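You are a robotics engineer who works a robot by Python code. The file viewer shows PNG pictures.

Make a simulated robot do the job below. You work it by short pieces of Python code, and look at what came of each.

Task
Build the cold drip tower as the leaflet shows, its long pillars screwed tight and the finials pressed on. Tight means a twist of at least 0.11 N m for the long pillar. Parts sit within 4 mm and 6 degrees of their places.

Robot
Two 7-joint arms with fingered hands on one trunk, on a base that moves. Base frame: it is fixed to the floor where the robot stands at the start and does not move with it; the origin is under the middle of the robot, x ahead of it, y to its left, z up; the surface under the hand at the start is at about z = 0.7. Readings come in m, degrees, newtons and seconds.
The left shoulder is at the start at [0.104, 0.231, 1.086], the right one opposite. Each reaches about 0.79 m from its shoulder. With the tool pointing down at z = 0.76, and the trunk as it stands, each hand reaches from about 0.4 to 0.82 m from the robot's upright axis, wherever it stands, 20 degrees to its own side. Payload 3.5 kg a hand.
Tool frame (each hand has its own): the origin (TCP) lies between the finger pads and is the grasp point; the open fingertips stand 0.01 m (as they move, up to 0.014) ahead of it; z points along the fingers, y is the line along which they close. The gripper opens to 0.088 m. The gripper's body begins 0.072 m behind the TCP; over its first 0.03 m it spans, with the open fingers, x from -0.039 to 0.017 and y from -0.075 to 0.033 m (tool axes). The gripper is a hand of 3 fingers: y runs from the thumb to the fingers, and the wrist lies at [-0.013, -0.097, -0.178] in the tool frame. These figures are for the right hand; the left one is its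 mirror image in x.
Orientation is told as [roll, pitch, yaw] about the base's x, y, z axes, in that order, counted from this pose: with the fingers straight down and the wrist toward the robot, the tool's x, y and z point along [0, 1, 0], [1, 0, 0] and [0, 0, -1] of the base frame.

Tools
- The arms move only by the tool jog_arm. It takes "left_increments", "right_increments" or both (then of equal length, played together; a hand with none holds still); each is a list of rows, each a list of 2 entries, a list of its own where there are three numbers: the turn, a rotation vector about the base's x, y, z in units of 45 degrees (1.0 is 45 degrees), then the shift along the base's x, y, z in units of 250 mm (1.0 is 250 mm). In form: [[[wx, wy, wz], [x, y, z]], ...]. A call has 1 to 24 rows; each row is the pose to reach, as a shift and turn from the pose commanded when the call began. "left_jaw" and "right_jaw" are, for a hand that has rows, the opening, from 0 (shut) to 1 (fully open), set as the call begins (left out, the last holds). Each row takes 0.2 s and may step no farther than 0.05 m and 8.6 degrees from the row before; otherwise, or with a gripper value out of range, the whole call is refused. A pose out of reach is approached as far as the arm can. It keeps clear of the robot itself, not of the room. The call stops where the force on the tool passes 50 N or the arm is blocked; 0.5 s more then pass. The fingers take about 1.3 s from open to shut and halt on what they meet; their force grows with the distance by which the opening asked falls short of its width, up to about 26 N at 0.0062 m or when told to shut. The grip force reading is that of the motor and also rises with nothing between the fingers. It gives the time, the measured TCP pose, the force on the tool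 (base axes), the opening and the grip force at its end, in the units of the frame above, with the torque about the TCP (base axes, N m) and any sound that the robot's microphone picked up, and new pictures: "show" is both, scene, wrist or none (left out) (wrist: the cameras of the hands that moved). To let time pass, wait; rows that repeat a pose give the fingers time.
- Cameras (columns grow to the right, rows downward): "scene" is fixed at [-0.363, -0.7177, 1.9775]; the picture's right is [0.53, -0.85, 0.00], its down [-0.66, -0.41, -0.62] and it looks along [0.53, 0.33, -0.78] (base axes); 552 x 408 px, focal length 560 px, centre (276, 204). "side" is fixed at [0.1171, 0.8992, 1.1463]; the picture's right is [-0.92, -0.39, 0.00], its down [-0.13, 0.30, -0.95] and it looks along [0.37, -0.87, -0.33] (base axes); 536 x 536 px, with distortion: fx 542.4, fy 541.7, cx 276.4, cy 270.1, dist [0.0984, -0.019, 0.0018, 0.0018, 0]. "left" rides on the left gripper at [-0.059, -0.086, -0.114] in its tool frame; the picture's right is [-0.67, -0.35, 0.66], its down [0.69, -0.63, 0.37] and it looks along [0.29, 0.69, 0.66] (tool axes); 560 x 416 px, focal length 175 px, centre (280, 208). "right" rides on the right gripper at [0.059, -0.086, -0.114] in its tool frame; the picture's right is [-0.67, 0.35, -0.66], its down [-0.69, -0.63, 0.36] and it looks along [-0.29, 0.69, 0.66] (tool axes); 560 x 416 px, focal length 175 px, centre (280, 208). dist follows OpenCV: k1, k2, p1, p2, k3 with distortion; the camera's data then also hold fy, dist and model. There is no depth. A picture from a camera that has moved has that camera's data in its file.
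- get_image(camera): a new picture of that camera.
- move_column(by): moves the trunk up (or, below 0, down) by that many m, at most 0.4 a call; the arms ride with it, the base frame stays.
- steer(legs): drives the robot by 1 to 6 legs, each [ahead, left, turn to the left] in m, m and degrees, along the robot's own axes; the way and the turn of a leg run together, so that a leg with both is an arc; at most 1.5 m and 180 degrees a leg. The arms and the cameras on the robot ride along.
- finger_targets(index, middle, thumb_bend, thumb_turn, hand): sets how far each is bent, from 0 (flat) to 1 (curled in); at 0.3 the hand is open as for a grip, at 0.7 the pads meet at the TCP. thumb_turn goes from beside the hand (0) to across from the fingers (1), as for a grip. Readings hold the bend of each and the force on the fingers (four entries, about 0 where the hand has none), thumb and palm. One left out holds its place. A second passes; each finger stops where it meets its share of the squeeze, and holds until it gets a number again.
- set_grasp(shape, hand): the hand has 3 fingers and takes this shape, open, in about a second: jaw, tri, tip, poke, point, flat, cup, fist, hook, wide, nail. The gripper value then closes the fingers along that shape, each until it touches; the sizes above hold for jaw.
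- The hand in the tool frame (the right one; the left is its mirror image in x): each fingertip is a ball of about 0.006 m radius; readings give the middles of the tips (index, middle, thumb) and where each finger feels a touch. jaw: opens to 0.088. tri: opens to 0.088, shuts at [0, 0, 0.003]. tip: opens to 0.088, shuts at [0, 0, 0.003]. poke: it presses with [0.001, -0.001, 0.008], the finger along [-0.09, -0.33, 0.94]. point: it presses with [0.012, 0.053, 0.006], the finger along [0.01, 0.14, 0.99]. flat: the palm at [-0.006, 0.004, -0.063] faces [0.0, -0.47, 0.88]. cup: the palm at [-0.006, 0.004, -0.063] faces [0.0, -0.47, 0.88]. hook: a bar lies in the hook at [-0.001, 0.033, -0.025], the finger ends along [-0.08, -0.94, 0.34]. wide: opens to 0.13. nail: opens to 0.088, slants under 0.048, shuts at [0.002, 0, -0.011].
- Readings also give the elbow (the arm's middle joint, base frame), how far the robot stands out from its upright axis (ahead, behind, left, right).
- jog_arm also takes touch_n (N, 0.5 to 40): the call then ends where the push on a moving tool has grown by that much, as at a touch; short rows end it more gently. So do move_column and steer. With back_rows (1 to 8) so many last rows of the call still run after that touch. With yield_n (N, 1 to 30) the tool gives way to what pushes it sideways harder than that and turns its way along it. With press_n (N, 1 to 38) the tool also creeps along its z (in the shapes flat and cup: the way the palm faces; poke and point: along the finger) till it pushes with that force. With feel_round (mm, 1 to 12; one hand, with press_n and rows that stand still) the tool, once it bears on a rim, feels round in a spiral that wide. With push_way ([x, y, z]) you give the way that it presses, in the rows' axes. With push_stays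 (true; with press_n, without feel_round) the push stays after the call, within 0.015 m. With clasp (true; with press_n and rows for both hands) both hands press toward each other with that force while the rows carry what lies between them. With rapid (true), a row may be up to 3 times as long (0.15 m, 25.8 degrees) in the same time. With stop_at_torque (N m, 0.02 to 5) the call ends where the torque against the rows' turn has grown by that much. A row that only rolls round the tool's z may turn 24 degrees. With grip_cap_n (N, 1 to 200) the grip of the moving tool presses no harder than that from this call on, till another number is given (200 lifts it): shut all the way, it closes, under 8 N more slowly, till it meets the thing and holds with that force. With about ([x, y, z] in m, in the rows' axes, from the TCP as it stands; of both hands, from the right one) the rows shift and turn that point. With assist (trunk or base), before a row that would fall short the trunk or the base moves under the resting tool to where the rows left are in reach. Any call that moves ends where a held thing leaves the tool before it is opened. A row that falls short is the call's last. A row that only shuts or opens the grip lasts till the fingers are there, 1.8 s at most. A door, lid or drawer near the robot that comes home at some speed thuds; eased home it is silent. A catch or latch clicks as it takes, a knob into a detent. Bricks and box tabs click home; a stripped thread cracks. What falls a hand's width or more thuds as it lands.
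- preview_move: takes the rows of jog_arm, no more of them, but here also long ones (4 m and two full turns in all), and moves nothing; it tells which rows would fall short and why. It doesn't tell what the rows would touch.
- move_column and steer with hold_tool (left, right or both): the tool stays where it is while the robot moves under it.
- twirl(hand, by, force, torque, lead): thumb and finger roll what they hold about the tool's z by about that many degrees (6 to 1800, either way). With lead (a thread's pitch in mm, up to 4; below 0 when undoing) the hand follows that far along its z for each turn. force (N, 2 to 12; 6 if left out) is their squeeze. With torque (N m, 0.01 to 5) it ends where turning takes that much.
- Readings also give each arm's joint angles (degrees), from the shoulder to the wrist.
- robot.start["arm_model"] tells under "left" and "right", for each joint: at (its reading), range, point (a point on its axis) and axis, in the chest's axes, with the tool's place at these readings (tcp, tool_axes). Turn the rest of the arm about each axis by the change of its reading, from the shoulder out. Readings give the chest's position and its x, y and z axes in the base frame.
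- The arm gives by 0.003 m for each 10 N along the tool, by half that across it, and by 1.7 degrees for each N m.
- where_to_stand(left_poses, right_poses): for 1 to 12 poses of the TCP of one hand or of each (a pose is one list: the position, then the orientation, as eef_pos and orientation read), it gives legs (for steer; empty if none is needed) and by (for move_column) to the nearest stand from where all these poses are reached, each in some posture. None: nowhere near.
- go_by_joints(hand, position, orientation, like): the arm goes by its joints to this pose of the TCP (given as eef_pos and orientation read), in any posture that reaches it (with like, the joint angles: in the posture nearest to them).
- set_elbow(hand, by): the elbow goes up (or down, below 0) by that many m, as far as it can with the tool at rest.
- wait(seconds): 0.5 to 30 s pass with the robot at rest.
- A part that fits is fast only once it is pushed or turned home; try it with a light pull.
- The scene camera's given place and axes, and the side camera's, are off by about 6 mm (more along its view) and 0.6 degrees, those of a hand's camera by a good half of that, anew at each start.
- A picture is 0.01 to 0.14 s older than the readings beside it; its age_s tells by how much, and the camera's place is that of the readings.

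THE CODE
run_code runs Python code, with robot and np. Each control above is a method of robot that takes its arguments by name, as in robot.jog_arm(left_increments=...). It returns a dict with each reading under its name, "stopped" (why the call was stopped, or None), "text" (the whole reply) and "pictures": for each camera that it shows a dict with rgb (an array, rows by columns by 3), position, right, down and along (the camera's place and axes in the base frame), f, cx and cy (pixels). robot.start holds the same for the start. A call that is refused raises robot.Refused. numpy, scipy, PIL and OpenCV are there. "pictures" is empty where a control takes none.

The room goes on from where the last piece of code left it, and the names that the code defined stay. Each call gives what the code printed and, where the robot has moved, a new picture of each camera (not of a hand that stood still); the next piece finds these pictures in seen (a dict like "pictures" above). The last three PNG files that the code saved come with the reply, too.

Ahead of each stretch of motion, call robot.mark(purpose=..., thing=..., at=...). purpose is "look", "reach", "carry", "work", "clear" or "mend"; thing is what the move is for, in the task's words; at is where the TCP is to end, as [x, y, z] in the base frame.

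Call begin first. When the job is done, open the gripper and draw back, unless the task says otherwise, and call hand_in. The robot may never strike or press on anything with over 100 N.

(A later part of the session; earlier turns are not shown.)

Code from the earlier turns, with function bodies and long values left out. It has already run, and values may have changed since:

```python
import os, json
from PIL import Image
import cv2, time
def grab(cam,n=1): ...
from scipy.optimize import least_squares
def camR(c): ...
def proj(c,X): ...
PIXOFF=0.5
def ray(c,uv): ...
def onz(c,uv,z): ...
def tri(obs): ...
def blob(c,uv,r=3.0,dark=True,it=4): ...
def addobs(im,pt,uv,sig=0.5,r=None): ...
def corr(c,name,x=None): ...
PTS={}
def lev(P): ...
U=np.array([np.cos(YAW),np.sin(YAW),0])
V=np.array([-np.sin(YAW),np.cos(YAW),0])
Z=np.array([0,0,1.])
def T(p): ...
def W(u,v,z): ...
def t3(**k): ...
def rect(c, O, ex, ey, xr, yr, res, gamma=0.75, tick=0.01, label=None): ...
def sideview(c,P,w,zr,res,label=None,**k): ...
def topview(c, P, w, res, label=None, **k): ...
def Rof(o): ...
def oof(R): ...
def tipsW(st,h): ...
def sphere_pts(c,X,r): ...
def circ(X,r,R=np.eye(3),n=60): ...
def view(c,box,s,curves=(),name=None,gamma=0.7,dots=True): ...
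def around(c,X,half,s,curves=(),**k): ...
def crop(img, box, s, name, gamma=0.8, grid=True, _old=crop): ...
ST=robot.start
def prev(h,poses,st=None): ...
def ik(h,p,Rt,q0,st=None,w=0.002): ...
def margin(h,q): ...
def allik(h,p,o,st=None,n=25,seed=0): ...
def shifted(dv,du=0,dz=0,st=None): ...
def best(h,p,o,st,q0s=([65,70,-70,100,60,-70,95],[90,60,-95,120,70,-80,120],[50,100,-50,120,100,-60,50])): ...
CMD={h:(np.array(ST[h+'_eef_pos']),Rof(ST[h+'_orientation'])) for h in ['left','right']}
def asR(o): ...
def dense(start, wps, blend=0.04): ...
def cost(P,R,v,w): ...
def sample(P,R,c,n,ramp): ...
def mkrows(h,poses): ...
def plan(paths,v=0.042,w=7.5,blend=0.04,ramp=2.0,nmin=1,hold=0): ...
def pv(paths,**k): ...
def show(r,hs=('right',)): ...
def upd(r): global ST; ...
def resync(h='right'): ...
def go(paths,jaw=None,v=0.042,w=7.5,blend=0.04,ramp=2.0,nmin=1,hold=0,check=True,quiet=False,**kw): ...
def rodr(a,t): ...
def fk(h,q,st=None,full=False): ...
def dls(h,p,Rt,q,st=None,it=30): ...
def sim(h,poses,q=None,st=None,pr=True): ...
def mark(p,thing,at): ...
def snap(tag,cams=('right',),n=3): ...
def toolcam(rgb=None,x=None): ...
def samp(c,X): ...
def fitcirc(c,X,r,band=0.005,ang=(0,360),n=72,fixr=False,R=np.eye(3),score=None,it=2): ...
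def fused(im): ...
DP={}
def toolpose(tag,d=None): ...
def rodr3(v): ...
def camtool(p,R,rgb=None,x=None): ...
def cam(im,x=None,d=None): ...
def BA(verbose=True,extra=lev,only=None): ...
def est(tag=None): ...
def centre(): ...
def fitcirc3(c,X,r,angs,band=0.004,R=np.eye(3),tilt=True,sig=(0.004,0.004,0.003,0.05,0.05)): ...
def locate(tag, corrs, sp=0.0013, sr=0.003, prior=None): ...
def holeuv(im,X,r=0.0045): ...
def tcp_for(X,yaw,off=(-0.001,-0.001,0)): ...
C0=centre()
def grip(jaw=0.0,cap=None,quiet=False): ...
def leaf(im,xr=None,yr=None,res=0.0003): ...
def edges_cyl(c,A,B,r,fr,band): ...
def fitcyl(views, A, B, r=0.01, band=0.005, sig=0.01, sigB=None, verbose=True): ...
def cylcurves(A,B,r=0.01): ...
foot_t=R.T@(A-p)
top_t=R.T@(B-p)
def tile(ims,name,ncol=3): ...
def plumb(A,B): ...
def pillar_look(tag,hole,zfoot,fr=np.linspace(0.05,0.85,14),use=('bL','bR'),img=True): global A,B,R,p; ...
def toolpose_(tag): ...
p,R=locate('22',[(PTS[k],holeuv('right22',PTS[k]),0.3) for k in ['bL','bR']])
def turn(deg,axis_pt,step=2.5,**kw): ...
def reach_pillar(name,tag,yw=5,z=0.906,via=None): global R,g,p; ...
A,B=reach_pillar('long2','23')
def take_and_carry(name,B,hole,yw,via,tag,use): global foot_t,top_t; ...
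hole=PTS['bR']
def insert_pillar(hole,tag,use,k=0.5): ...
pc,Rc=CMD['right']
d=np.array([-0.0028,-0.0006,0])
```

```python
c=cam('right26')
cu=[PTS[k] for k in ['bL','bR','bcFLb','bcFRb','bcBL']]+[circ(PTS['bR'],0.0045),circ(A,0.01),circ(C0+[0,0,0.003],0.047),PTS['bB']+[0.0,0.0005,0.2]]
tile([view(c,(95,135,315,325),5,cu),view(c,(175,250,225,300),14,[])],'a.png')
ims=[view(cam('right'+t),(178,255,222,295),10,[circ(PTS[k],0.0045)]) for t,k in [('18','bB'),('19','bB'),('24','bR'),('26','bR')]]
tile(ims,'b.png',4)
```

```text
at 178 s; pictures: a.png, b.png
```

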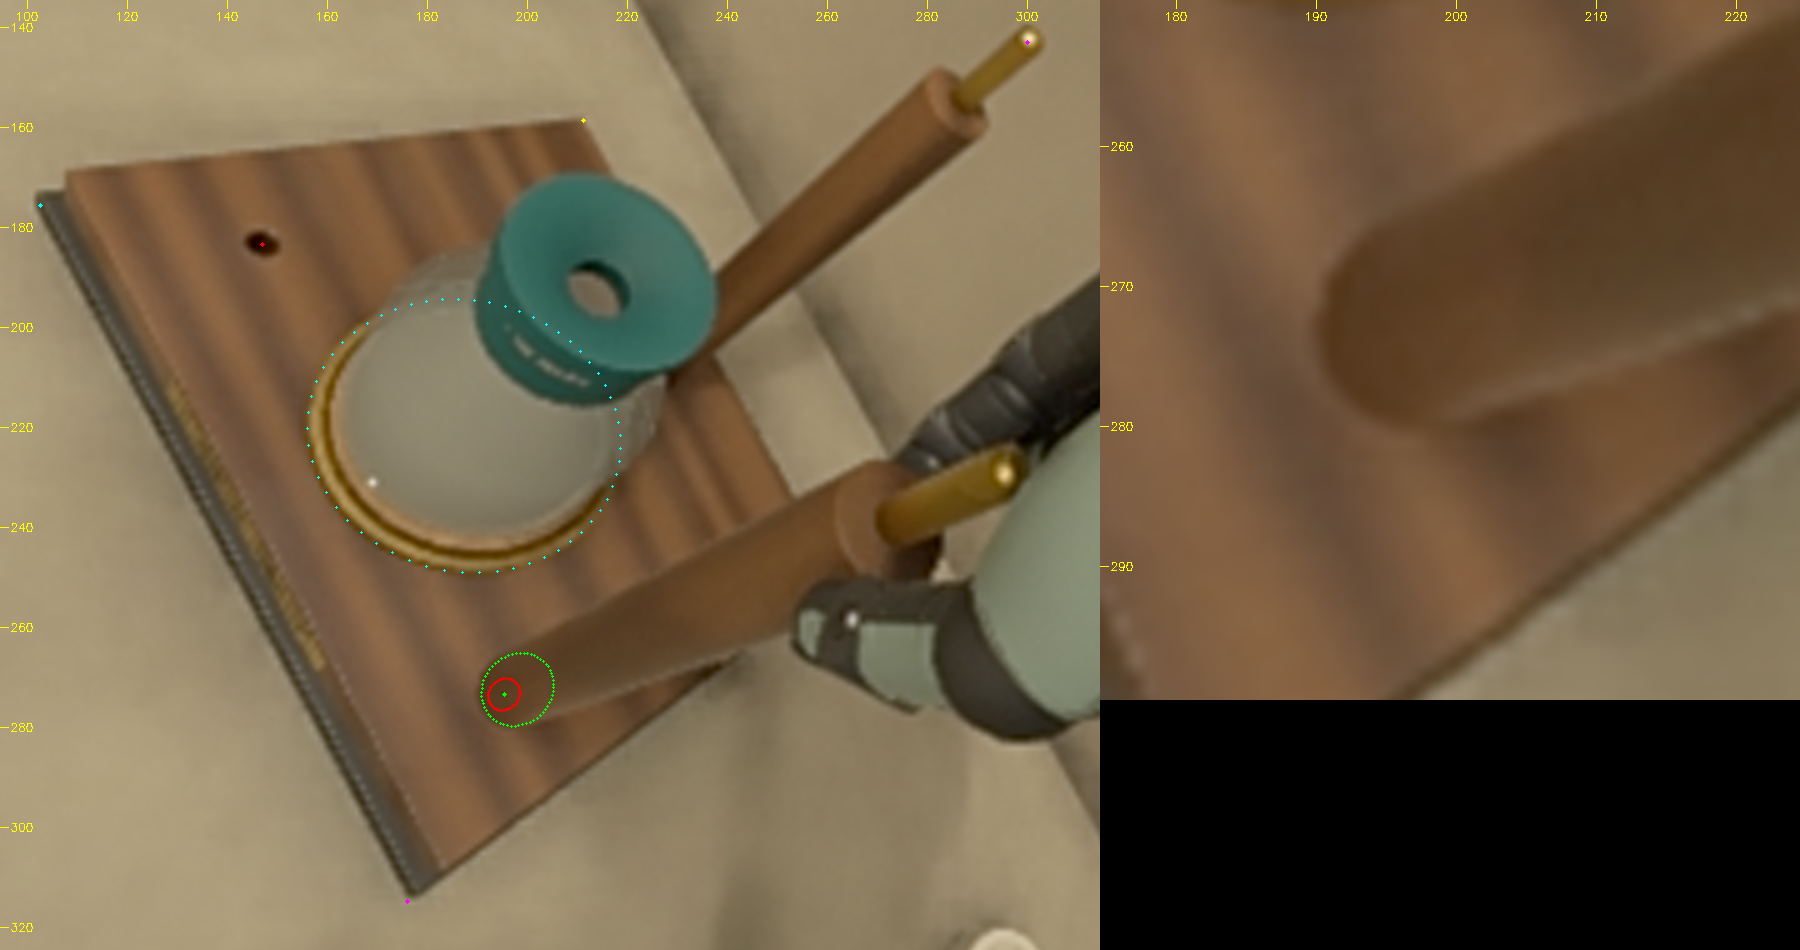

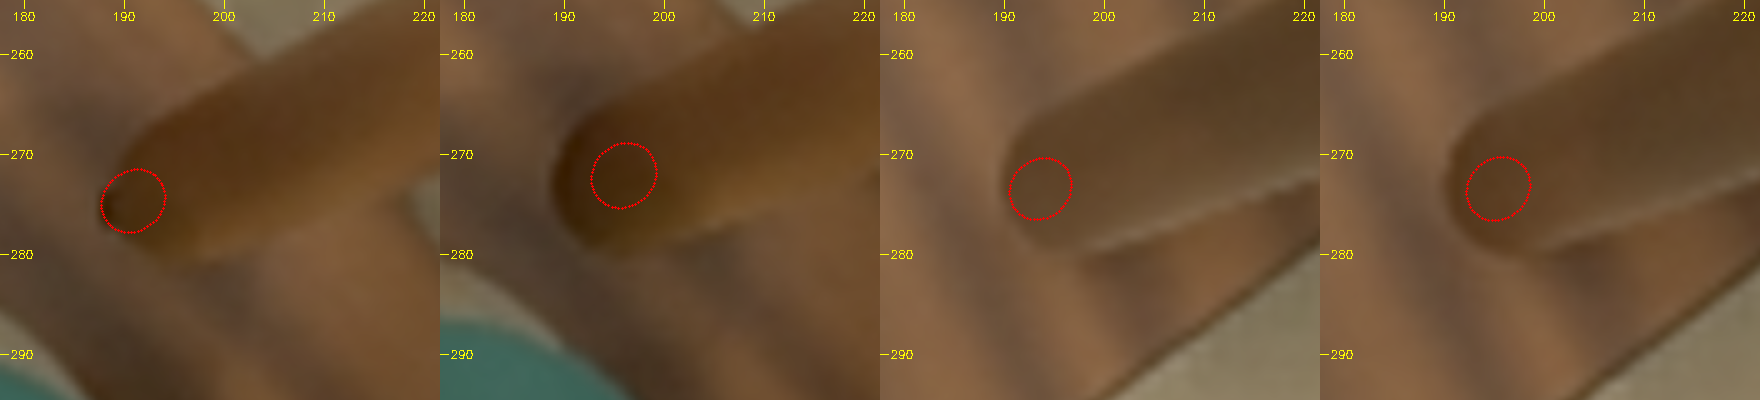

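```python
import glob
fs=sorted(glob.glob('pics/*_scene.png'),key=lambda f:int(os.path.basename(f).split('_')[0]))
c0=cam('scene0')
for f in fs[-34:]:
    a=np.array(Image.open(f).convert('RGB')).astype(float); cc=dict(c0); cc['rgb']=a
    out=[]
    for k in ['bL','bR']:
        uv=proj(cc,PTS[k])[0]; g=a[int(round(uv[1])),int(round(uv[0]))].mean()
        if g<35 and a[int(round(uv[1]))-4,int(round(uv[0]))].mean()>45: out.append((k,((onz(cc,blob(cc,uv,2.5),PTS[k][2])-PTS[k])[:2]*1000).round(1)))
    if out: print(f,out)
c=cam('right26')
X,rr,pts_,e=fitcirc(c,C0+[0,0,0.002],0.047,band=0.0015,ang=(150,300),fixr=True); print('ring 26',X-C0,e)
for t in ['3','12','17','19']:
    X,rr,pts_,e=fitcirc(cam('right'+t),C0+[0,0,0.002],0.047,band=0.0015,ang=(110,230),fixr=True); print('ring',t,X-C0,e)
```

```text
pics/223_scene.png [('bR', array([0.4, 0.2]))]
pics/230_scene.png [('bR', array([0.5, 0.2]))]
pics/240_scene.png [('bR', array([0.4, 0.2]))]
pics/241_scene.png [('bR', array([0.4, 0.1]))]
pics/242_scene.png [('bR', array([0.4, 0.2]))]
pics/243_scene.png [('bR', array([0.5, 0.2]))]
pics/252_scene.png [('bR', array([0.5, 0.1]))]
pics/253_scene.png [('bR', array([ 0.5, -0. ]))]
pics/254_scene.png [('bR', array([ 0.5, -0. ]))]
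pics/255_scene.png [('bR', array([0.5, 0.1]))]
pics/262_scene.png [('bR', array([0.5, 0.1]))]
pics/263_scene.png [('bR', array([0.5, 0.1]))]
pics/264_scene.png [('bR', array([0.5, 0.1]))]
pics/271_scene.png [('bR', array([0.5, 0.1]))]
pics/272_scene.png [('bR', array([0.5, 0.1]))]
pics/273_scene.png [('bR', array([0.5, 0. ]))]
pics/279_scene.png [('bR', array([0.5, 0.1]))]
pics/280_scene.png [('bR', array([0.5, 0.1]))]
pics/281_scene.png [('bR', array([0.5, 0.1]))]
pics/296_scene.png [('bL', array([-0.6, -0. ])), ('bR', array([ 2. , -0.3]))]
pics/307_scene.png [('bL', array([-0.3,  0.2])), ('bR', array([ 1.9, -0.3]))]
pics/317_scene.png [('bL', array([-0.2,  0.2]))]
pics/318_scene.png [('bL', array([-0.3,  0.2]))]
pics/319_scene.png [('bL', array([-0.2,  0.1]))]
pics/326_scene.png [('bL', array([-0.3,  0.2]))]
pics/327_scene.png [('bL', array([-0.3,  0.2]))]
pics/328_scene.png [('bL', array([-0.2,  0.2]))]
pics/335_scene.png [('bL', array([-0.3,  0.2]))]
pics/336_scene.png [('bL', array([-0.2,  0.1]))]
pics/337_scene.png [('bL', array([-0.3,  0.2]))]
ring 26 [ 0.0018 -0.      0.002 ] 0.00030948046547577684
ring 3 [ 0.0011 -0.0001  0.002 ] 0.0001633954959851941
ring 12 [ 0.0006 -0.0003  0.002 ] 0.00013416805974766216
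ring 17 [-0.0007 -0.0003  0.002 ] 0.00018947133935824645
ring 19 [-0.0007 -0.0002  0.002 ] 0.00014697008439205558
at 178 s; pictures: none, as the robot has not moved
```

```python
BASEK=['bL','bR','bB','bcBL','bcBR','bcFLb','bcFRb']
B0={k:PTS[k].copy() for k in BASEK}; CB0=centre().copy()
def loadpic(f,name='scene'):
    cc=dict(cam(name+'0')); cc['rgb']=np.array(Image.open(f).convert('RGB')).astype(float); return cc
def base_shift(cnew,cref,maskfn,verbose=True):
    # photometric fit of the base's planar motion against a reference picture of the same fixed camera
    uu,vv=np.meshgrid(np.arange(-0.078,0.108,0.002),np.arange(-0.122,0.122,0.002)); uu=uu.ravel(); vv=vv.ravel()
    m=maskfn(uu,vv); X=CB0+np.outer(uu[m],U)+np.outer(vv[m],V)
    def blur(c): c=dict(c); g=cv2.GaussianBlur(np.log(c['rgb']+8).astype(np.float32),(0,0),0.6); c['rgb']=g-cv2.GaussianBlur(g,(0,0),3); return c
    a,b=blur(cref),blur(cnew); ref=samp(a,X)
    def f(x): return (samp(b,CB0+(X-CB0)@rodr3(Z*x[2]).T+[x[0],x[1],0])-ref).ravel()
    o=least_squares(f,np.zeros(3),loss='cauchy',f_scale=0.03,x_scale=[0.001,0.001,0.01],diff_step=None)
    if verbose: print('base shift mm',(o.x[:2]*1000).round(2),'deg',np.degrees(o.x[2]).round(2),'med',np.median(np.abs(o.fun)).round(3))
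    return o.x
def setbase(x):
    global C0
    for k in BASEK: PTS[k]=CB0+rodr3(Z*x[2])@(B0[k]-CB0)+[x[0],x[1],0]
    C0=CB0+[x[0],x[1],0]
mk=lambda u,v:((u<-0.02)|(v<-0.05))&(np.hypot(u,v)>0.05)
for f in ['pics/296_scene.png','pics/307_scene.png']:
    x=base_shift(loadpic(f),cam('scene14'),mk)
setbase(x)
for k in ['bL','bR','bB']: print(k,((PTS[k]-B0[k])*1000).round(1))
cc=cam('scene14'); print([(k,((onz(cc,blob(cc,proj(cc,B0[k])[0],2.5),B0[k][2])-B0[k])[:2]*1000).round(1)) for k in ['bL','bR']])
hole=PTS['bR']
p,R=locate('26',[(PTS['bL'],holeuv('right26',PTS['bL']),0.3)])
A,B=fitcyl([(cam('right26'),np.linspace(0.05,0.85,14)),(cam('side26'),np.linspace(0.05,0.85,14))],hole+[0,0,0.012],hole+[0,0,0.187]); print(A-hole,B-hole)
```

```text
base shift mm [ 0.81 -0.02] deg 0.38 med 0.03
base shift mm [0.87 0.19] deg 0.46 med 0.012
bL [0.2 0.2 0. ]
bR [ 1.3 -0.3  0. ]
bB [1.1 0.7 0. ]
[('bL', array([-0.2,  0.1])), ('bR', array([0.5, 0.2]))]
locate 26 [ 0.5202 -0.5056  0.9119] [ 1.04 -1.21 -0.29] shift [ 0.1 -0.6 -0.1] res [0. 0.]
cyl foot [ 0.5193 -0.5037  0.7412] top [ 0.5188 -0.5034  0.9162] sd [0.38 0.37 0.42 0.41] dr [0.77 0.39] n [28, 28] med 0.25
[-0.0019  0.0006  0.012 ] [-0.0023  0.0009  0.187 ]
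at 178 s; pictures: none, as the robot has not moved
```

```python
pc,Rc=CMD['right']; d=np.array([0.0018,-0.0008,0])
r=go([(pc+[0,0,0.002],Rc),(pc+d+[0,0,0.002],Rc),(pc+d+[0,0,-0.014],Rc)],v=0.0015,ramp=0,blend=0.0006,touch_n=3.5)
pillar_look('27',hole,ST['right_eef_pos'][2]-0.171-hole[2],use=('bL',))
```

```text
t 181.0 stopped: stopped in row 11 (right hand): the force on the tool changed by as much as was asked; the commanded pose now lies on the row's line, as far along as the tool got
right pos [0.5216, -0.508, 0.9036] T [ 0.6816 -0.2561  0.9036] ori [1.0, -1.2, -0.3] | cmd [ 0.5216 -0.508   0.9036] [ 1.  -1.2 -0.3]
  F [0.9, -2.7, -0.8] M [0.01, -0.01, -0.05] open 0.0121 grip 10.5 ff [10.4, 0.1, 0.0, 0.1, 9.6, 0.0] bend [0.62, 1.0, 0.63, 1.0]
  tips [[0.0003, 0.0122, 0.0044], [-0.0069, -0.0016, -0.0484], [-0.0002, -0.0151, 0.003]] q [50.2, 107.4, -51.3, 97.4, 109.8, -41.6, 22.2] elbow [0.1386, -0.5259, 1.1544]
  > right_touch: [[0.0009, 0.0109, 0.0046], -, [0.0009, -0.011, 0.003]]
  > right joints allow a turn about the tool's z of: [100.0, -90.0]
  > stopped in row 11 (right hand): the force on the tool changed by as much as was asked; the commanded pose now lies on the row's line, as far along as the tool got
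locate 27 [ 0.5218 -0.5072  0.9039] [ 1.02 -1.2  -0.27] shift [0.1 0.2 0.1] res [ 0. -0.]
cyl foot [ 0.521  -0.5051  0.7326] top [ 0.5212 -0.5056  0.9076] sd [0.44 0.41 0.47 0.43] dr [0.79 0.36] n [28, 28] med 0.34
tool [-0.001  -0.0044  0.1713] [ 0.0017 -0.0005 -0.0036] foot-hole [-0.0001 -0.0008  0.0034] top-hole [ 0.0001 -0.0013  0.1784]
at 181 s; pictures: scene, right, side, a.png
```

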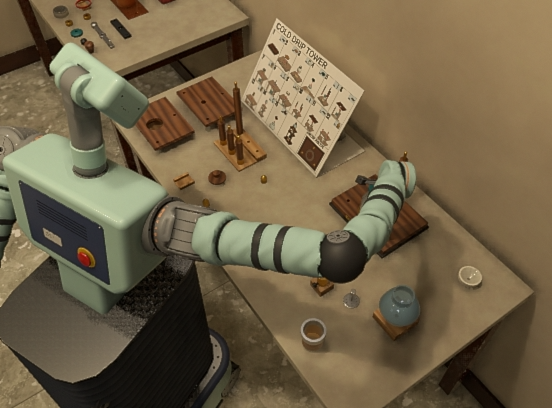

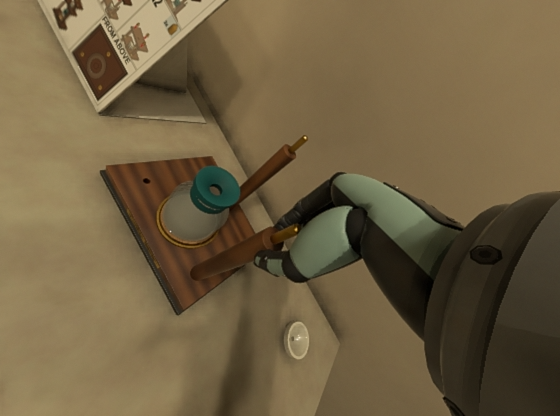

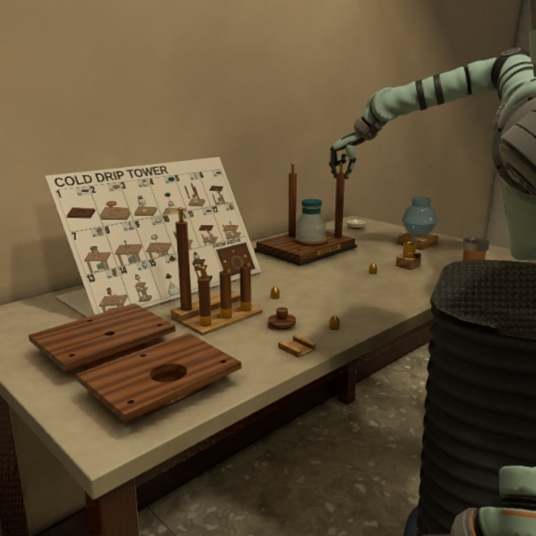

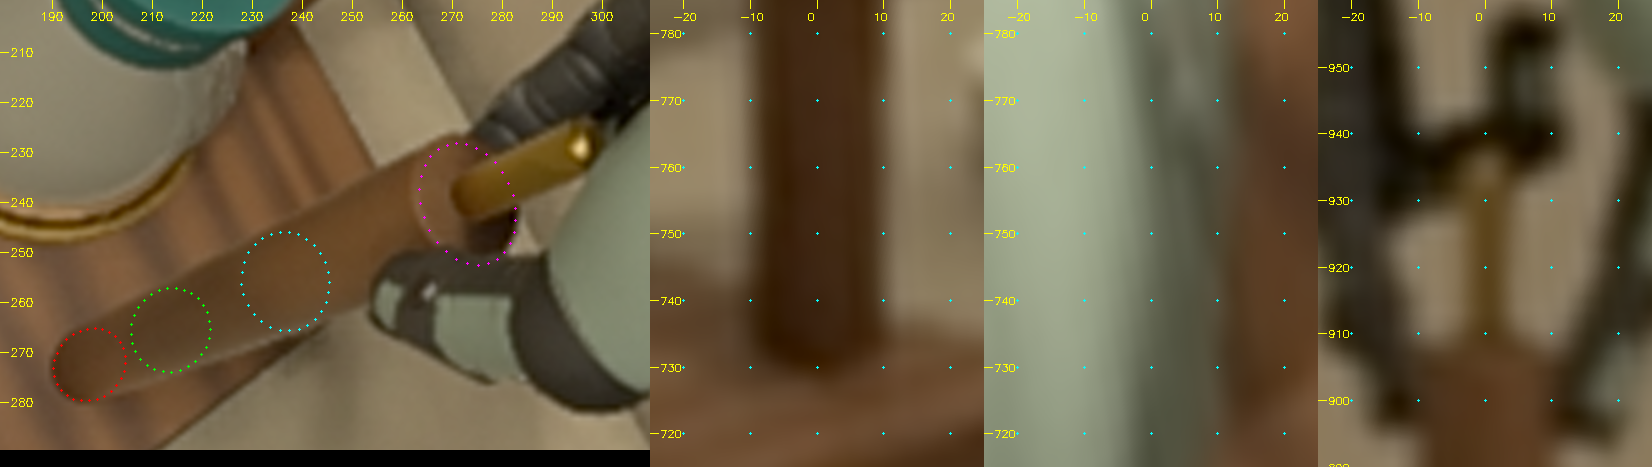

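```python
mark('work','long pillar',p-[0,0,0.003])
r=upd(robot.twirl(hand='right',by=860,force=8,lead=1.25)); show(r)
pillar_look('28',hole,0.0,use=('bL',))
```

```text
t 222.9 stopped: it turns too hard, or the strokes slip, at about 0.14 N m
right pos [0.522, -0.505, 0.9017] T [ 0.6807 -0.2532  0.9017] ori [1.0, -1.2, -0.3] | cmd [ 0.5216 -0.508   0.9036] [ 1.  -1.2 -0.3]
  F [-0.5, -0.7, -0.5] M [0.0, -0.02, 0.01] open 0.0198 grip 0.1 ff [0.0, 0.4, 0.0, 0.0, 0.0, 0.1] bend [0.59, 0.96, 0.61, 1.0]
  tips [[0.003, 0.0165, 0.0041], [-0.0075, -0.0023, -0.0434], [-0.0028, -0.0186, 0.0024]] q [50.0, 107.3, -51.5, 97.6, 109.4, -41.2, 22.3] elbow [0.1395, -0.5268, 1.1539]
  > right_touch: [-, [-0.0018, 0.0015, -0.029], -]
  > fingers rolled: 848.0
  > strokes: 21
  > stopped: it turns too hard, or the strokes slip, at about 0.14 N m
locate 28 [ 0.522  -0.5054  0.9006] [ 1.01 -1.18 -0.28] shift [-0.4 -0.6 -0.4] res [0.  0.1]
cyl foot [ 0.5207 -0.5042  0.7292] top [ 0.5211 -0.5045  0.9042] sd [0.44 0.43 0.48 0.52] dr [0.76 0.33] n [28, 28] med 0.34
tool [-0.0019 -0.0048  0.1713] [ 0.001  -0.0008 -0.0036] foot-hole [-0.0004  0.0001  0.    ] top-hole [-0.     -0.0002  0.175 ]
at 223 s; pictures: scene, right, side, a.png
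```

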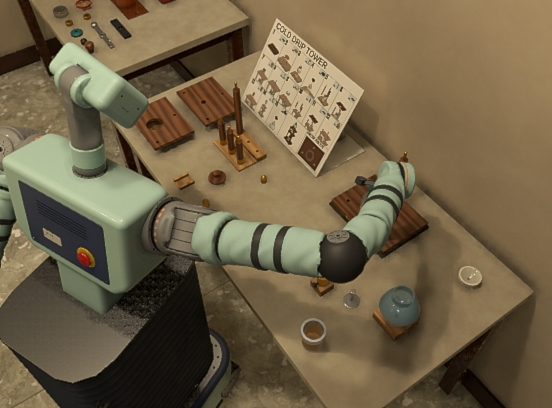

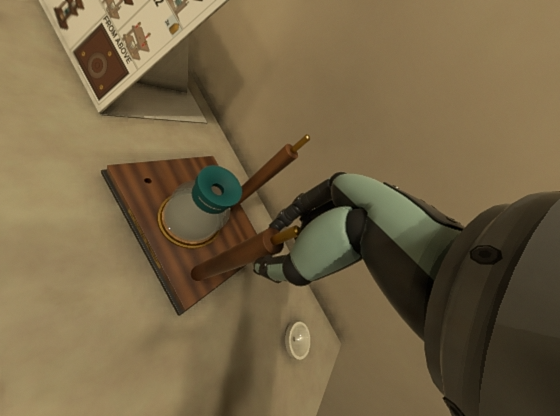

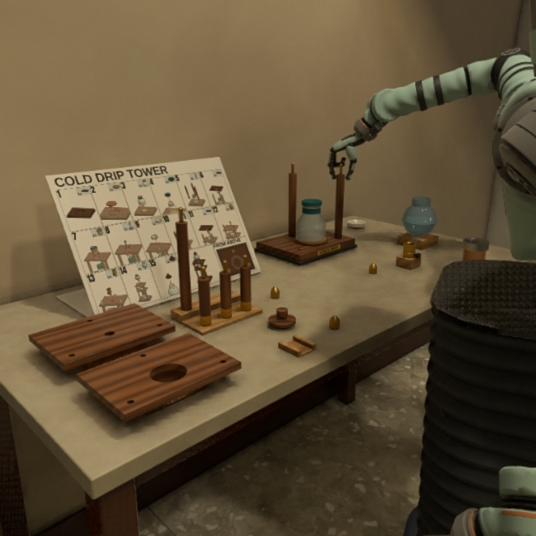

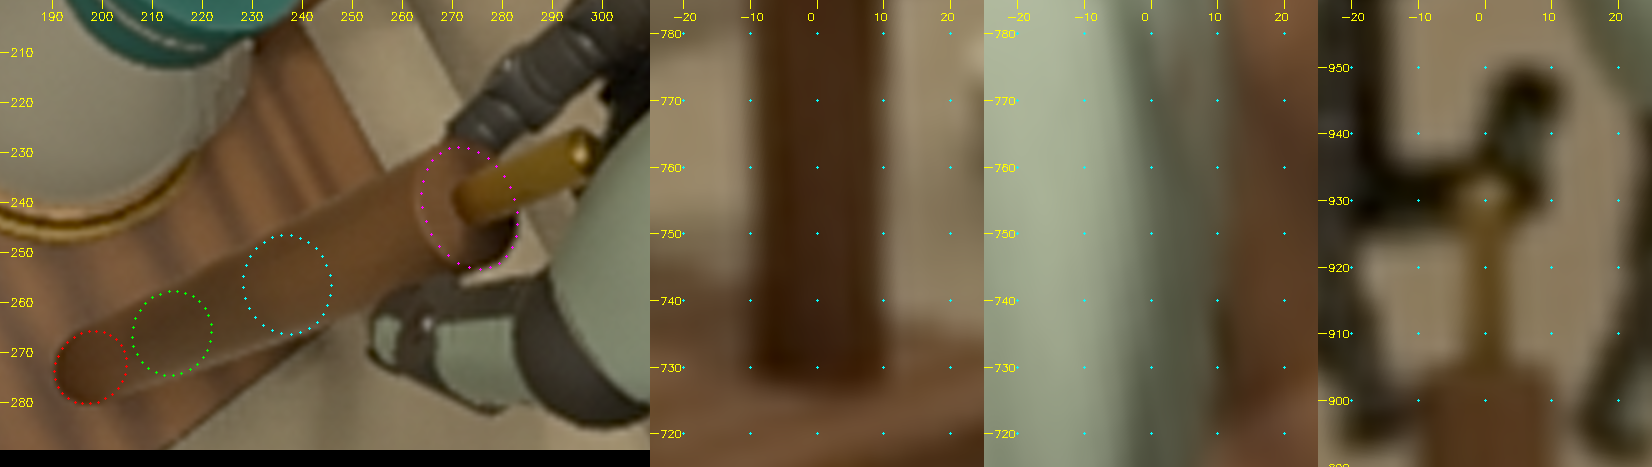

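```python
CMD['right']=(p,R)
r=grip(0,200)
pc,Rc=CMD['right']
r=turn(-32,pc+Rc@np.array([0.001,-0.003,0]),stop_at_torque=0.16)
```

```text
t 224.0 stopped: None
right pos [0.522, -0.5052, 0.9015] T [ 0.6808 -0.2534  0.9015] ori [1.0, -1.2, -0.3] | cmd [ 0.522  -0.5054  0.9006] [ 1.  -1.2 -0.3]
  F [-0.2, -1.6, 0.2] M [-0.02, -0.01, -0.04] open 0.0168 grip 26.0 ff [22.9, 0.2, 0.1, 0.0, 23.3, 0.1] bend [0.64, 0.96, 0.62, 1.0]
  tips [[0.0002, 0.0125, 0.003], [-0.0077, -0.0032, -0.0446], [-0.0002, -0.0137, 0.0025]] q [50.0, 107.3, -51.5, 97.6, 109.3, -41.1, 22.4] elbow [0.1383, -0.525, 1.1543]
  > left_mean force: [-0.3, -0.03, -0.01]
  > right_mean force: [-0.05, -0.65, 0.37]
  > right_touch: [[0.0008, 0.0107, 0.0026], -, [0.0006, -0.0109, 0.0023]]
  > right joints allow a turn about the tool's z of: [100.0, -90.0]
t 228.2 stopped: None
right pos [0.5187, -0.5122, 0.9016] T [ 0.6806 -0.2611  0.9016] ori [0.8, -1.0, -32.3] | cmd [ 0.521  -0.5068  0.9006] [  1.   -1.2 -32.3]
  F [-7.7, -8.1, -0.6] M [-0.03, 0.03, 0.04] open 0.0146 grip 26.0 ff [17.8, 0.1, 0.0, 0.0, 21.6, 0.1] bend [0.67, 1.0, 0.63, 1.0]
  tips [[-0.0004, 0.0115, 0.0015], [-0.0068, -0.0015, -0.0503], [0.0003, -0.012, 0.0019]] q [52.6, 104.5, -49.8, 105.2, 83.5, -63.5, 83.3] elbow [0.1506, -0.5272, 1.1463]
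  > right_touch: [[0.0016, 0.008, 0.0014], -, [0.0001, -0.0084, 0.0024]]
  > right joints allow a turn about the tool's z of: [70.0, -130.0]
at 228 s; pictures: scene, right, side
```

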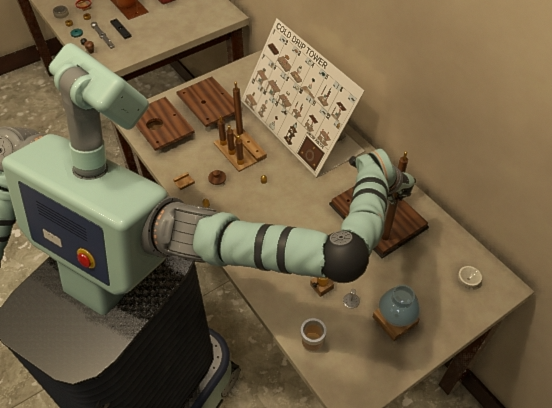

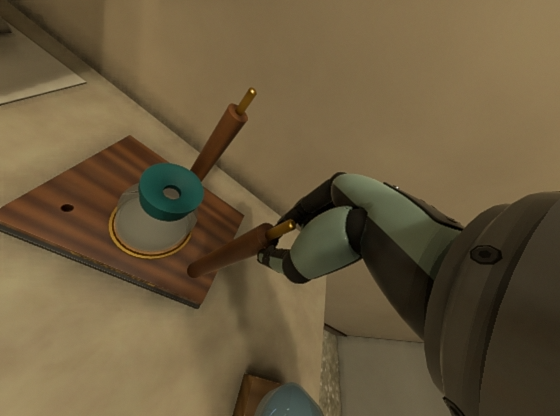

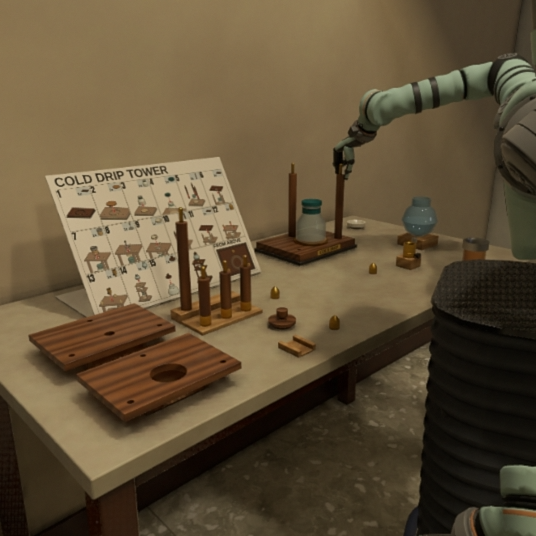

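```python
mark('mend','long pillar',hole+[0,0,0.22])
r=grip(0.5)
g=tcp_for(hole,5,(-0.001,-0.002,0)); g[2]=0.935
r=go([(np.r_[CMD['right'][0][:2],0.925],-25,0.01),(g,5)],v=0.015,w=6,ramp=1.5)
r=upd(robot.set_grasp(shape='jaw',hand='right')); show(r)
snap('29',('right','side','scene'),3)
x=base_shift(cam('scene29'),cam('scene14'),lambda u,v:(v>0.03)&(u<0.0)&(np.hypot(u,v)>0.05))
p,R=locate('29',[(PTS['bL'],holeuv('right29',PTS['bL']),0.3)])
A,B=fitcyl([(cam('right29'),np.linspace(0.05,0.85,14)),(cam('side29'),np.linspace(0.05,0.85,14))],hole,hole+[0,0,0.175]); print(A-hole,B-hole,R.T@(B-p))
```

```text
t 230.2 stopped: None
right pos [0.5187, -0.5099, 0.9007] T [ 0.6797 -0.259   0.9007] ori [0.8, -0.9, -32.3] | cmd [ 0.521  -0.5068  0.9006] [  1.   -1.2 -32.3]
  F [0.0, 0.1, -0.5] M [-0.01, 0.01, 0.02] open 0.0437 grip 0.1 ff [0.0, 0.0, 0.1, 0.0, 0.0, 0.1] bend [0.5, 0.93, 0.5, 1.0]
  tips [[0.0001, 0.028, 0.0029], [-0.0073, -0.0031, -0.0403], [0.0001, -0.0298, 0.0017]] q [52.4, 104.7, -49.8, 105.1, 83.6, -63.1, 83.2] elbow [0.1506, -0.5267, 1.1472]
  > left_mean force: [0.3, -0.07, 0.09]
  > right_mean force: [-2.33, -2.17, 0.07]
  > right joints allow a turn about the tool's z of: [70.0, -130.0]
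t 232.9 stopped: None
right pos [0.521, -0.503, 0.9352] T [ 0.679  -0.2518  0.9352] ori [0.2, -0.1, 5.0] | cmd [ 0.5231 -0.5031  0.935 ] [0. 0. 5.]
  F [-0.1, 0.0, -1.0] M [0.0, -0.01, 0.02] open 0.0437 grip 0.2 ff [0.0, 0.0, 0.0, 0.0, 0.0, 0.0] bend [0.5, 0.93, 0.5, 1.0]
  tips [[0.0003, 0.0271, 0.0028], [-0.0073, -0.0031, -0.0403], [0.0001, -0.0298, 0.0017]] q [51.6, 107.9, -47.7, 95.1, 119.0, -49.1, 14.0] elbow [0.1384, -0.5239, 1.1588]
  > right joints allow a turn about the tool's z of: [100.0, -80.0]
t 233.8 stopped: None
right pos [0.5212, -0.5029, 0.9352] T [ 0.6792 -0.2516  0.9352] ori [0.2, -0.1, 5.0] | cmd [ 0.5231 -0.5031  0.935 ] [0. 0. 5.]
  F [0.0, 0.7, 0.3] M [-0.01, -0.01, -0.01] open 0.08 grip 0.1 ff [0.1, 0.0, 0.0, 0.1, 0.0, 0.1] bend [0.31, 0.33, 0.34, 0.98]
  tips [[0.0056, 0.0487, 0.0024], [-0.0088, 0.0464, 0.0036], [-0.0003, -0.0499, 0.0012]] q [51.6, 107.8, -47.6, 95.1, 119.0, -49.1, 14.1] elbow [0.1384, -0.5239, 1.1588]
base shift mm [0.38 0.16] deg 0.21 med 0.016
locate 29 [ 0.5217 -0.5038  0.9348] [ 0.26 -0.11  4.91] shift [ 0.3 -0.5 -0. ] res [0. 0.]
cyl foot [ 0.5212 -0.5055  0.7292] top [ 0.5214 -0.5059  0.9042] sd [0.44 0.42 0.48 0.48] dr [0.78 0.34] n [28, 28] med 0.3
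[ 0.     -0.0012  0.    ] [ 0.0002 -0.0016  0.175 ] [-0.0023 -0.0006  0.0306]
at 234 s; pictures: scene, right, side
```

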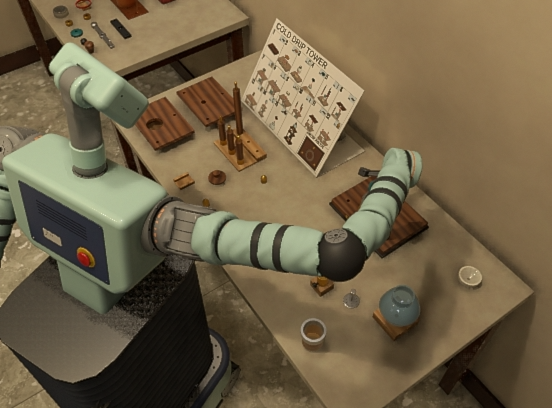

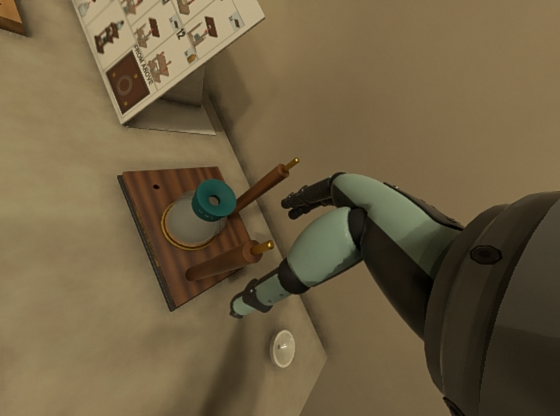

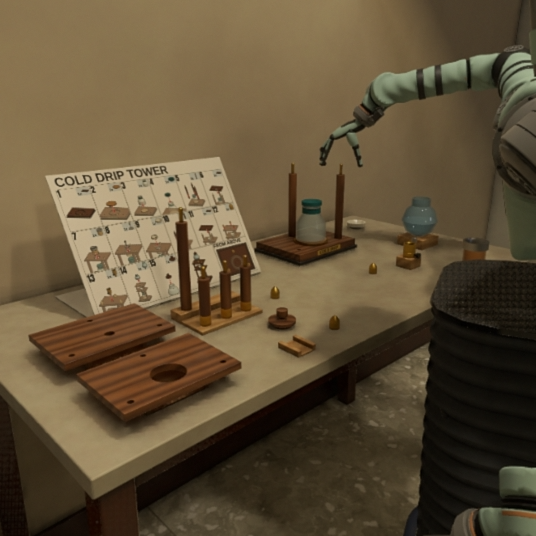

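```python
def tighten(B,yw,deg=-35,tq=0.16):
    pc,Rc=CMD['right']
    g=tcp_for(B,yw,(-0.0015,-0.002,0)); g[:2]+=0.5*(pc-p)[:2]; g[2]=0.893
    mark('work','long pillar',g)
    r=go([(g,yw)],v=0.015,ramp=1,jaw=0.5,quiet=True)
    r=grip(0,200)
    pc,Rc=CMD['right']
    return turn(deg,pc+Rc@np.array([-0.0015,-0.002,0]),stop_at_torque=tq)
r=tighten(B,5)
```

```text
t 237.2 stopped: None
right pos [0.521, -0.5037, 0.8934] T [ 0.6793 -0.2524  0.8934] ori [0.2, -0.1, 4.8] | cmd [ 0.5239 -0.5039  0.893 ] [0. 0. 5.]
  F [0.2, 2.0, 0.4] M [-0.02, -0.02, 0.05] open 0.0135 grip 19.8 ff [12.4, 4.8, 0.0, 0.1, 15.9, 0.1] bend [0.64, 0.66, 0.62, 1.0]
  tips [[0.0049, 0.0119, 0.004], [-0.0092, 0.0109, 0.0027], [-0.0003, -0.015, 0.0021]] q [48.2, 105.5, -49.6, 95.4, 114.2, -42.5, 13.2] elbow [0.1466, -0.5263, 1.1461]
  > left_mean force: [-0.08, 0.04, 0.06]
  > right_mean force: [0.57, -0.2, 0.25]
  > right_touch: [[0.0046, 0.0091, 0.0033], [-0.0081, 0.0089, 0.0028], [-0.0001, -0.0111, 0.0023]]
  > right joints allow a turn about the tool's z of: [110.0, -90.0]
t 240.6 stopped: stopped in row 9 (right hand): the torque grew by the amount asked; the commanded pose is now the measured one
right pos [0.5229, -0.5034, 0.8921] T [ 0.6809 -0.2514  0.8921] ori [0.2, 0.0, -13.9] | cmd [ 0.5229 -0.5034  0.8921] [  0.2   0.  -13.9]
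  F [-2.0, 3.2, 1.8] M [0.01, 0.02, 0.15] open 0.0113 grip 26.1 ff [20.3, 8.6, 0.0, 0.0, 26.1, 0.1] bend [0.66, 0.66, 0.61, 1.0]
  tips [[0.0056, 0.011, 0.0033], [-0.0092, 0.0109, 0.0027], [-0.0024, -0.0148, 0.0021]] q [50.0, 105.0, -49.8, 101.1, 92.0, -49.3, 52.7] elbow [0.1482, -0.5261, 1.1418]
  > right_touch: [[0.0034, 0.0079, 0.0034], [-0.0069, 0.0075, 0.0033], [-0.0011, -0.012, 0.0024]]
  > right joints allow a turn about the tool's z of: [90.0, -110.0]
  > stopped in row 9 (right hand): the torque grew by the amount asked; the commanded pose is now the measured one
at 241 s; pictures: scene, right, side
```

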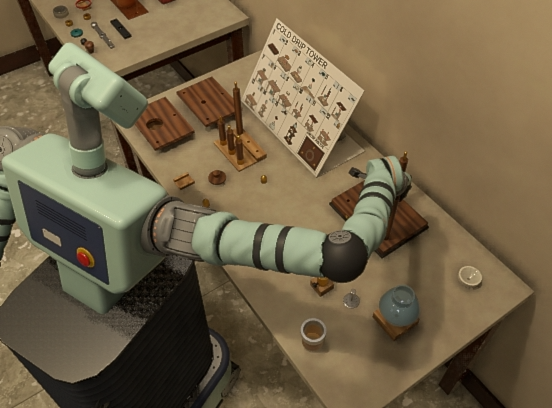

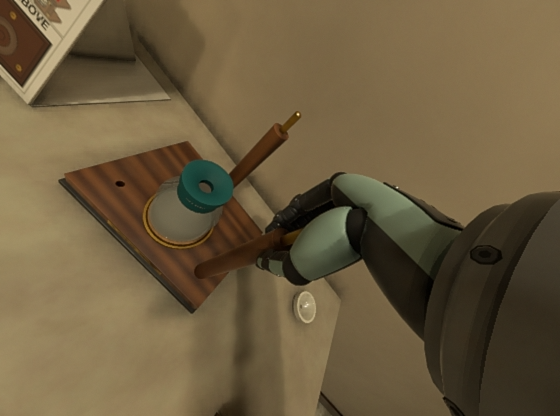

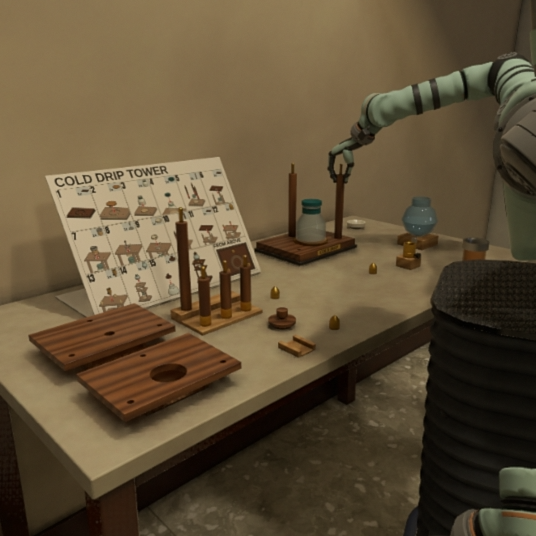

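```python
p0,R0_=CMD['right']
mark('clear','long pillar',p0+[0,0,0.07])
r=grip(0.55,quiet=True)
g=tcp_for(PTS['long1'],5,(0.0008,-0.0012,0)); g[2]=0.945
mark('reach','long pillar',[g[0],g[1],0.889])
r=go([(np.r_[p0[:2],0.985],R0_,0.025),(np.r_[g[:2]+[-0.005,-0.03],0.99],5,0.04),(g,5)],hold=0,quiet=True)
r=upd(robot.set_grasp(shape='tip',hand='right'))
g[2]=0.906
r=go([(g,5)],jaw=0.45,v=0.015,ramp=1,hold=1)
tag='30'; snap(tag,('right','side','scene'),3); c=cam('right'+tag)
p,R=locate(tag,[(PTS[k],holeuv('right'+tag,PTS[k]),0.3) for k in ['tR','tL','tB']])
P3=PTS['long1']
A,B=fitcyl([(c,np.linspace(0.05,0.85,14)),(cam('side'+tag),np.linspace(0.3,0.92,10))],[*P3[:2],0.7195],[*P3[:2],0.8944],sig=0.002)
print('top in tool',R.T@(B-p),'map',R.T@(P3-p)); view(c,(170,160,330,310),5,cylcurves(A,B),name='a.png')
mk2=lambda u,v:((u<-0.02)|(v<-0.10))&(np.hypot(u,v)>0.05)&~((v<-0.02)&(v>-0.095)&(u>-0.045))
x=base_shift(cam('scene30'),cam('scene14'),mk2)
cc=cam('scene30'); print(((onz(cc,blob(cc,proj(cc,B0['bL'])[0],2.5),B0['bL'][2])-B0['bL'])[:2]*1000).round(1))
```

```text
t 249.6 stopped: None
right pos [0.6625, 0.0611, 0.904] T [0.5823 0.3217 0.904 ] ori [0.0, 0.3, 4.6] | cmd [0.6606 0.0617 0.906 ] [0. 0. 5.]
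  F [0.4, -0.7, 0.1] M [-0.01, 0.03, -0.01] open 0.0398 grip 0.0 ff [0.1, 0.1, 0.0, 0.1, 0.1, 0.0] bend [0.52, 0.93, 0.52, 1.0]
  tips [[0.0001, 0.0257, 0.0033], [-0.0062, -0.0029, -0.0393], [0.0005, -0.0268, 0.0033]] q [97.1, 17.3, -62.1, 59.6, 74.6, -90.1, 84.8] elbow [0.4003, -0.1965, 1.0584]
  > right joints allow a turn about the tool's z of: [40.0, -70.0]
locate 30 [0.6631 0.0607 0.9046] [0.07 0.2  4.66] shift [ 0.7 -0.3  0.4] res [ 0.1 -0.1 -0.1  0.   0.1  0.1]
cyl foot [0.6616 0.0613 0.7195] top [0.6608 0.062  0.8944] sd [0.78 0.57 0.51 0.38] dr [0.79 0.39] n [28, 20] med 0.33
top in tool [ 0.0015 -0.0022  0.0102] map [ 0.0019 -0.0037 -0.0147]
base shift mm [0.87 0.14] deg 0.47 med 0.019
[-0.3  0.2]
at 250 s; pictures: scene, right, side, a.png
```

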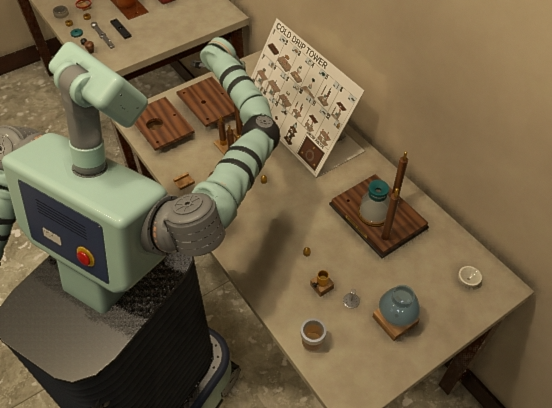

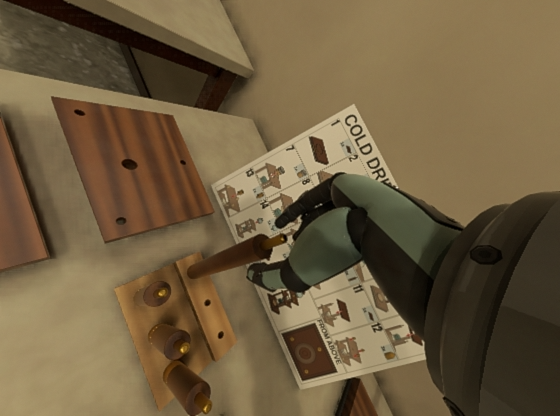

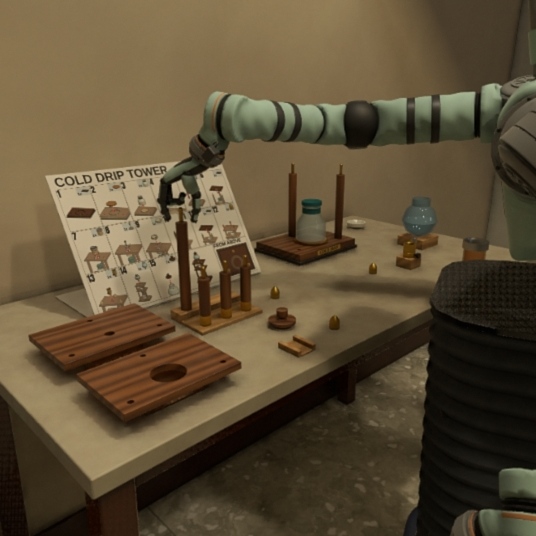

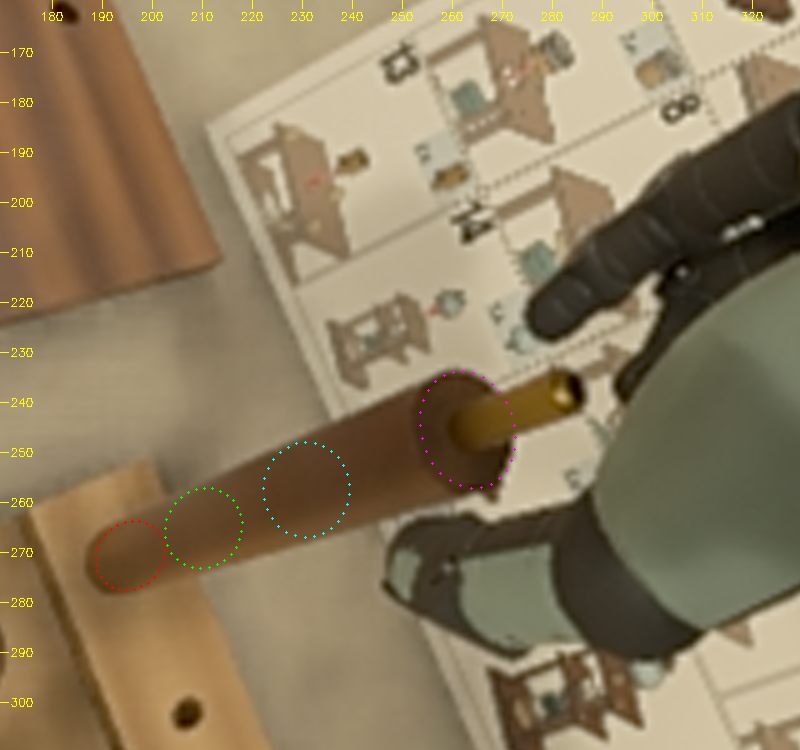

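```python
setbase(x)
def locate2(tag,cyls=(),pts=(),sp=0.0013,sr=0.002,verbose=True):
    im='right'+tag; cam(im); DP[tag]=np.zeros(6); band=0.004
    for it in range(3):
        c=cam(im); E=[]
        for (A_,B_,r_,fr) in cyls:
            E.append([(proj(c,c['position']+d)[0],sg,px) for d,sg,px,ff in edges_cyl(c,A_,B_,r_,fr,band)])
        def f(x):
            c=cam(im,None,x[:6]); o=[]; Rc=camR(c)
            for (A_,B_,r_,fr),ee in zip(cyls,E):
                ax=(B_-A_)/np.linalg.norm(B_-A_)
                for uv,sg,px in ee:
                    d=Rc.T@np.array([(uv[0]+PIXOFF-280)/175.2,(uv[1]+PIXOFF-208)/175.2,1]); n=np.cross(ax,d); n/=np.linalg.norm(n)
                    o.append((((c['position']-A_)@n)-sg*(r_+x[6]))/(0.35*px))
            for X,uv,s in pts: o+=list((proj(c,X)[0]-uv)/s)
            return np.r_[o,x[:3]/sr,x[3:6]/sp,(x[6]-0.0005)/0.0003]
        o=least_squares(f,np.r_[DP[tag],0.0005],x_scale=0.001,loss='cauchy'); DP[tag]=o.x[:6]; band=0.003
    p,R=toolpose(tag)
    if verbose: print('locate2',tag,p,oof(R).round(2),'shift',(o.x[3:6]*1000).round(1),'med',np.median(np.abs(o.fun)).round(2),[len(e) for e in E])
    return p,R
def longcyl(k,fr=np.linspace(0.35,0.92,10)): return (PTS[k],PTS[k]+[0,0,0.175],0.01,fr)
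def pillar_look(tag,hole,zfoot,fr=np.linspace(0.05,0.85,14),use=('bB','bR'),img=True):
    global p,R,A,B
    snap(tag,('right','side','scene'),2)
    p,R=locate2(tag,[longcyl(k) for k in use]); c=cam('right'+tag)
    A,B=fitcyl([(c,fr),(cam('side'+tag),fr)],hole+[0,0,zfoot],hole+[0,0,zfoot+0.175]); print('tool',R.T@(A-p),R.T@(B-p),'foot-hole',A-hole,'top-hole',B-hole)
    if img: tile([view(c,(150,180,380,380),4,cylcurves(A,B)+[circ(hole,0.0045),circ(C0+[0,0,0.002],0.047)]+[circ(PTS[k]+[0,0,0.175],0.01) for k in use]),sideview(cam('side'+tag),hole,0.025,(0.715,0.785),0.00015),sideview(cam('scene'+tag),hole,0.025,(0.715,0.785),0.00015)],'a.png',4)
hole=PTS['bL']
take_and_carry('long1',B,hole,0,[],'31',('bB','bR'))
```

```text
t 252.6 stopped: None
right pos [0.6608, 0.0603, 0.8894] T [0.5811 0.3203 0.8894] ori [0.0, 0.3, 4.7] | cmd [0.6601 0.0621 0.889 ] [0. 0. 5.]
  F [0.2, 0.3, 0.5] M [-0.03, -0.01, -0.02] open 0.018 grip 10.4 ff [8.4, 0.1, 0.0, 0.0, 8.7, 0.0] bend [0.63, 0.96, 0.61, 1.0]
  tips [[0.0009, 0.0131, 0.0027], [-0.0067, -0.003, -0.0441], [0.0003, -0.016, 0.0017]] q [95.8, 16.7, -62.8, 59.7, 73.0, -88.9, 85.2] elbow [0.4001, -0.1945, 1.0502]
  > left_mean force: [0.07, -0.11, -0.04]
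  > right_mean force: [-0.12, -0.05, -0.09]
  > right_touch: [[0.0017, 0.0098, 0.0029], -, [0.0009, -0.0124, 0.0017]]
  > right joints allow a turn about the tool's z of: [40.0, -70.0]
t 257.3 stopped: None
right pos [0.5866, -0.363, 0.92] T [ 0.683  -0.0972  0.92  ] ori [0.2, 0.1, 0.1] | cmd [ 0.5858 -0.3612  0.9212] [0. 0. 0.]
  F [-0.1, 0.3, -0.8] M [0.02, 0.0, 0.0] open 0.0169 grip 10.2 ff [8.8, 0.0, 0.0, 0.0, 8.9, 0.0] bend [0.63, 1.0, 0.61, 1.0]
  tips [[0.0009, 0.0131, 0.0027], [-0.0073, -0.0026, -0.0502], [0.001, -0.0159, 0.0018]] q [61.7, 83.7, -41.2, 101.7, 90.7, -74.5, 58.3] elbow [0.2314, -0.5081, 1.0813]
  > right_touch: [[0.0005, 0.0096, 0.003], -, [0.0008, -0.0123, 0.0018]]
  > right joints allow a turn about the tool's z of: [80.0, -110.0]
locate2 31 [ 0.5866 -0.3625  0.9192] [0.27 0.11 0.12] shift [-0.1  0.2  0. ] med 0.24 [20, 20]
cyl foot [ 0.5797 -0.359   0.7512] top [ 0.5845 -0.3585  0.9262] sd [0.52 0.42 0.57 0.45] dr [1.16 0.09] n [28, 28] med 0.36
tool [ 0.0027 -0.0066  0.168 ] [ 0.0041 -0.0021 -0.007 ] foot-hole [-0.0031  0.0022  0.022 ] top-hole [0.0017 0.0027 0.197 ]
at 257 s; pictures: scene, right, side, a.png
```

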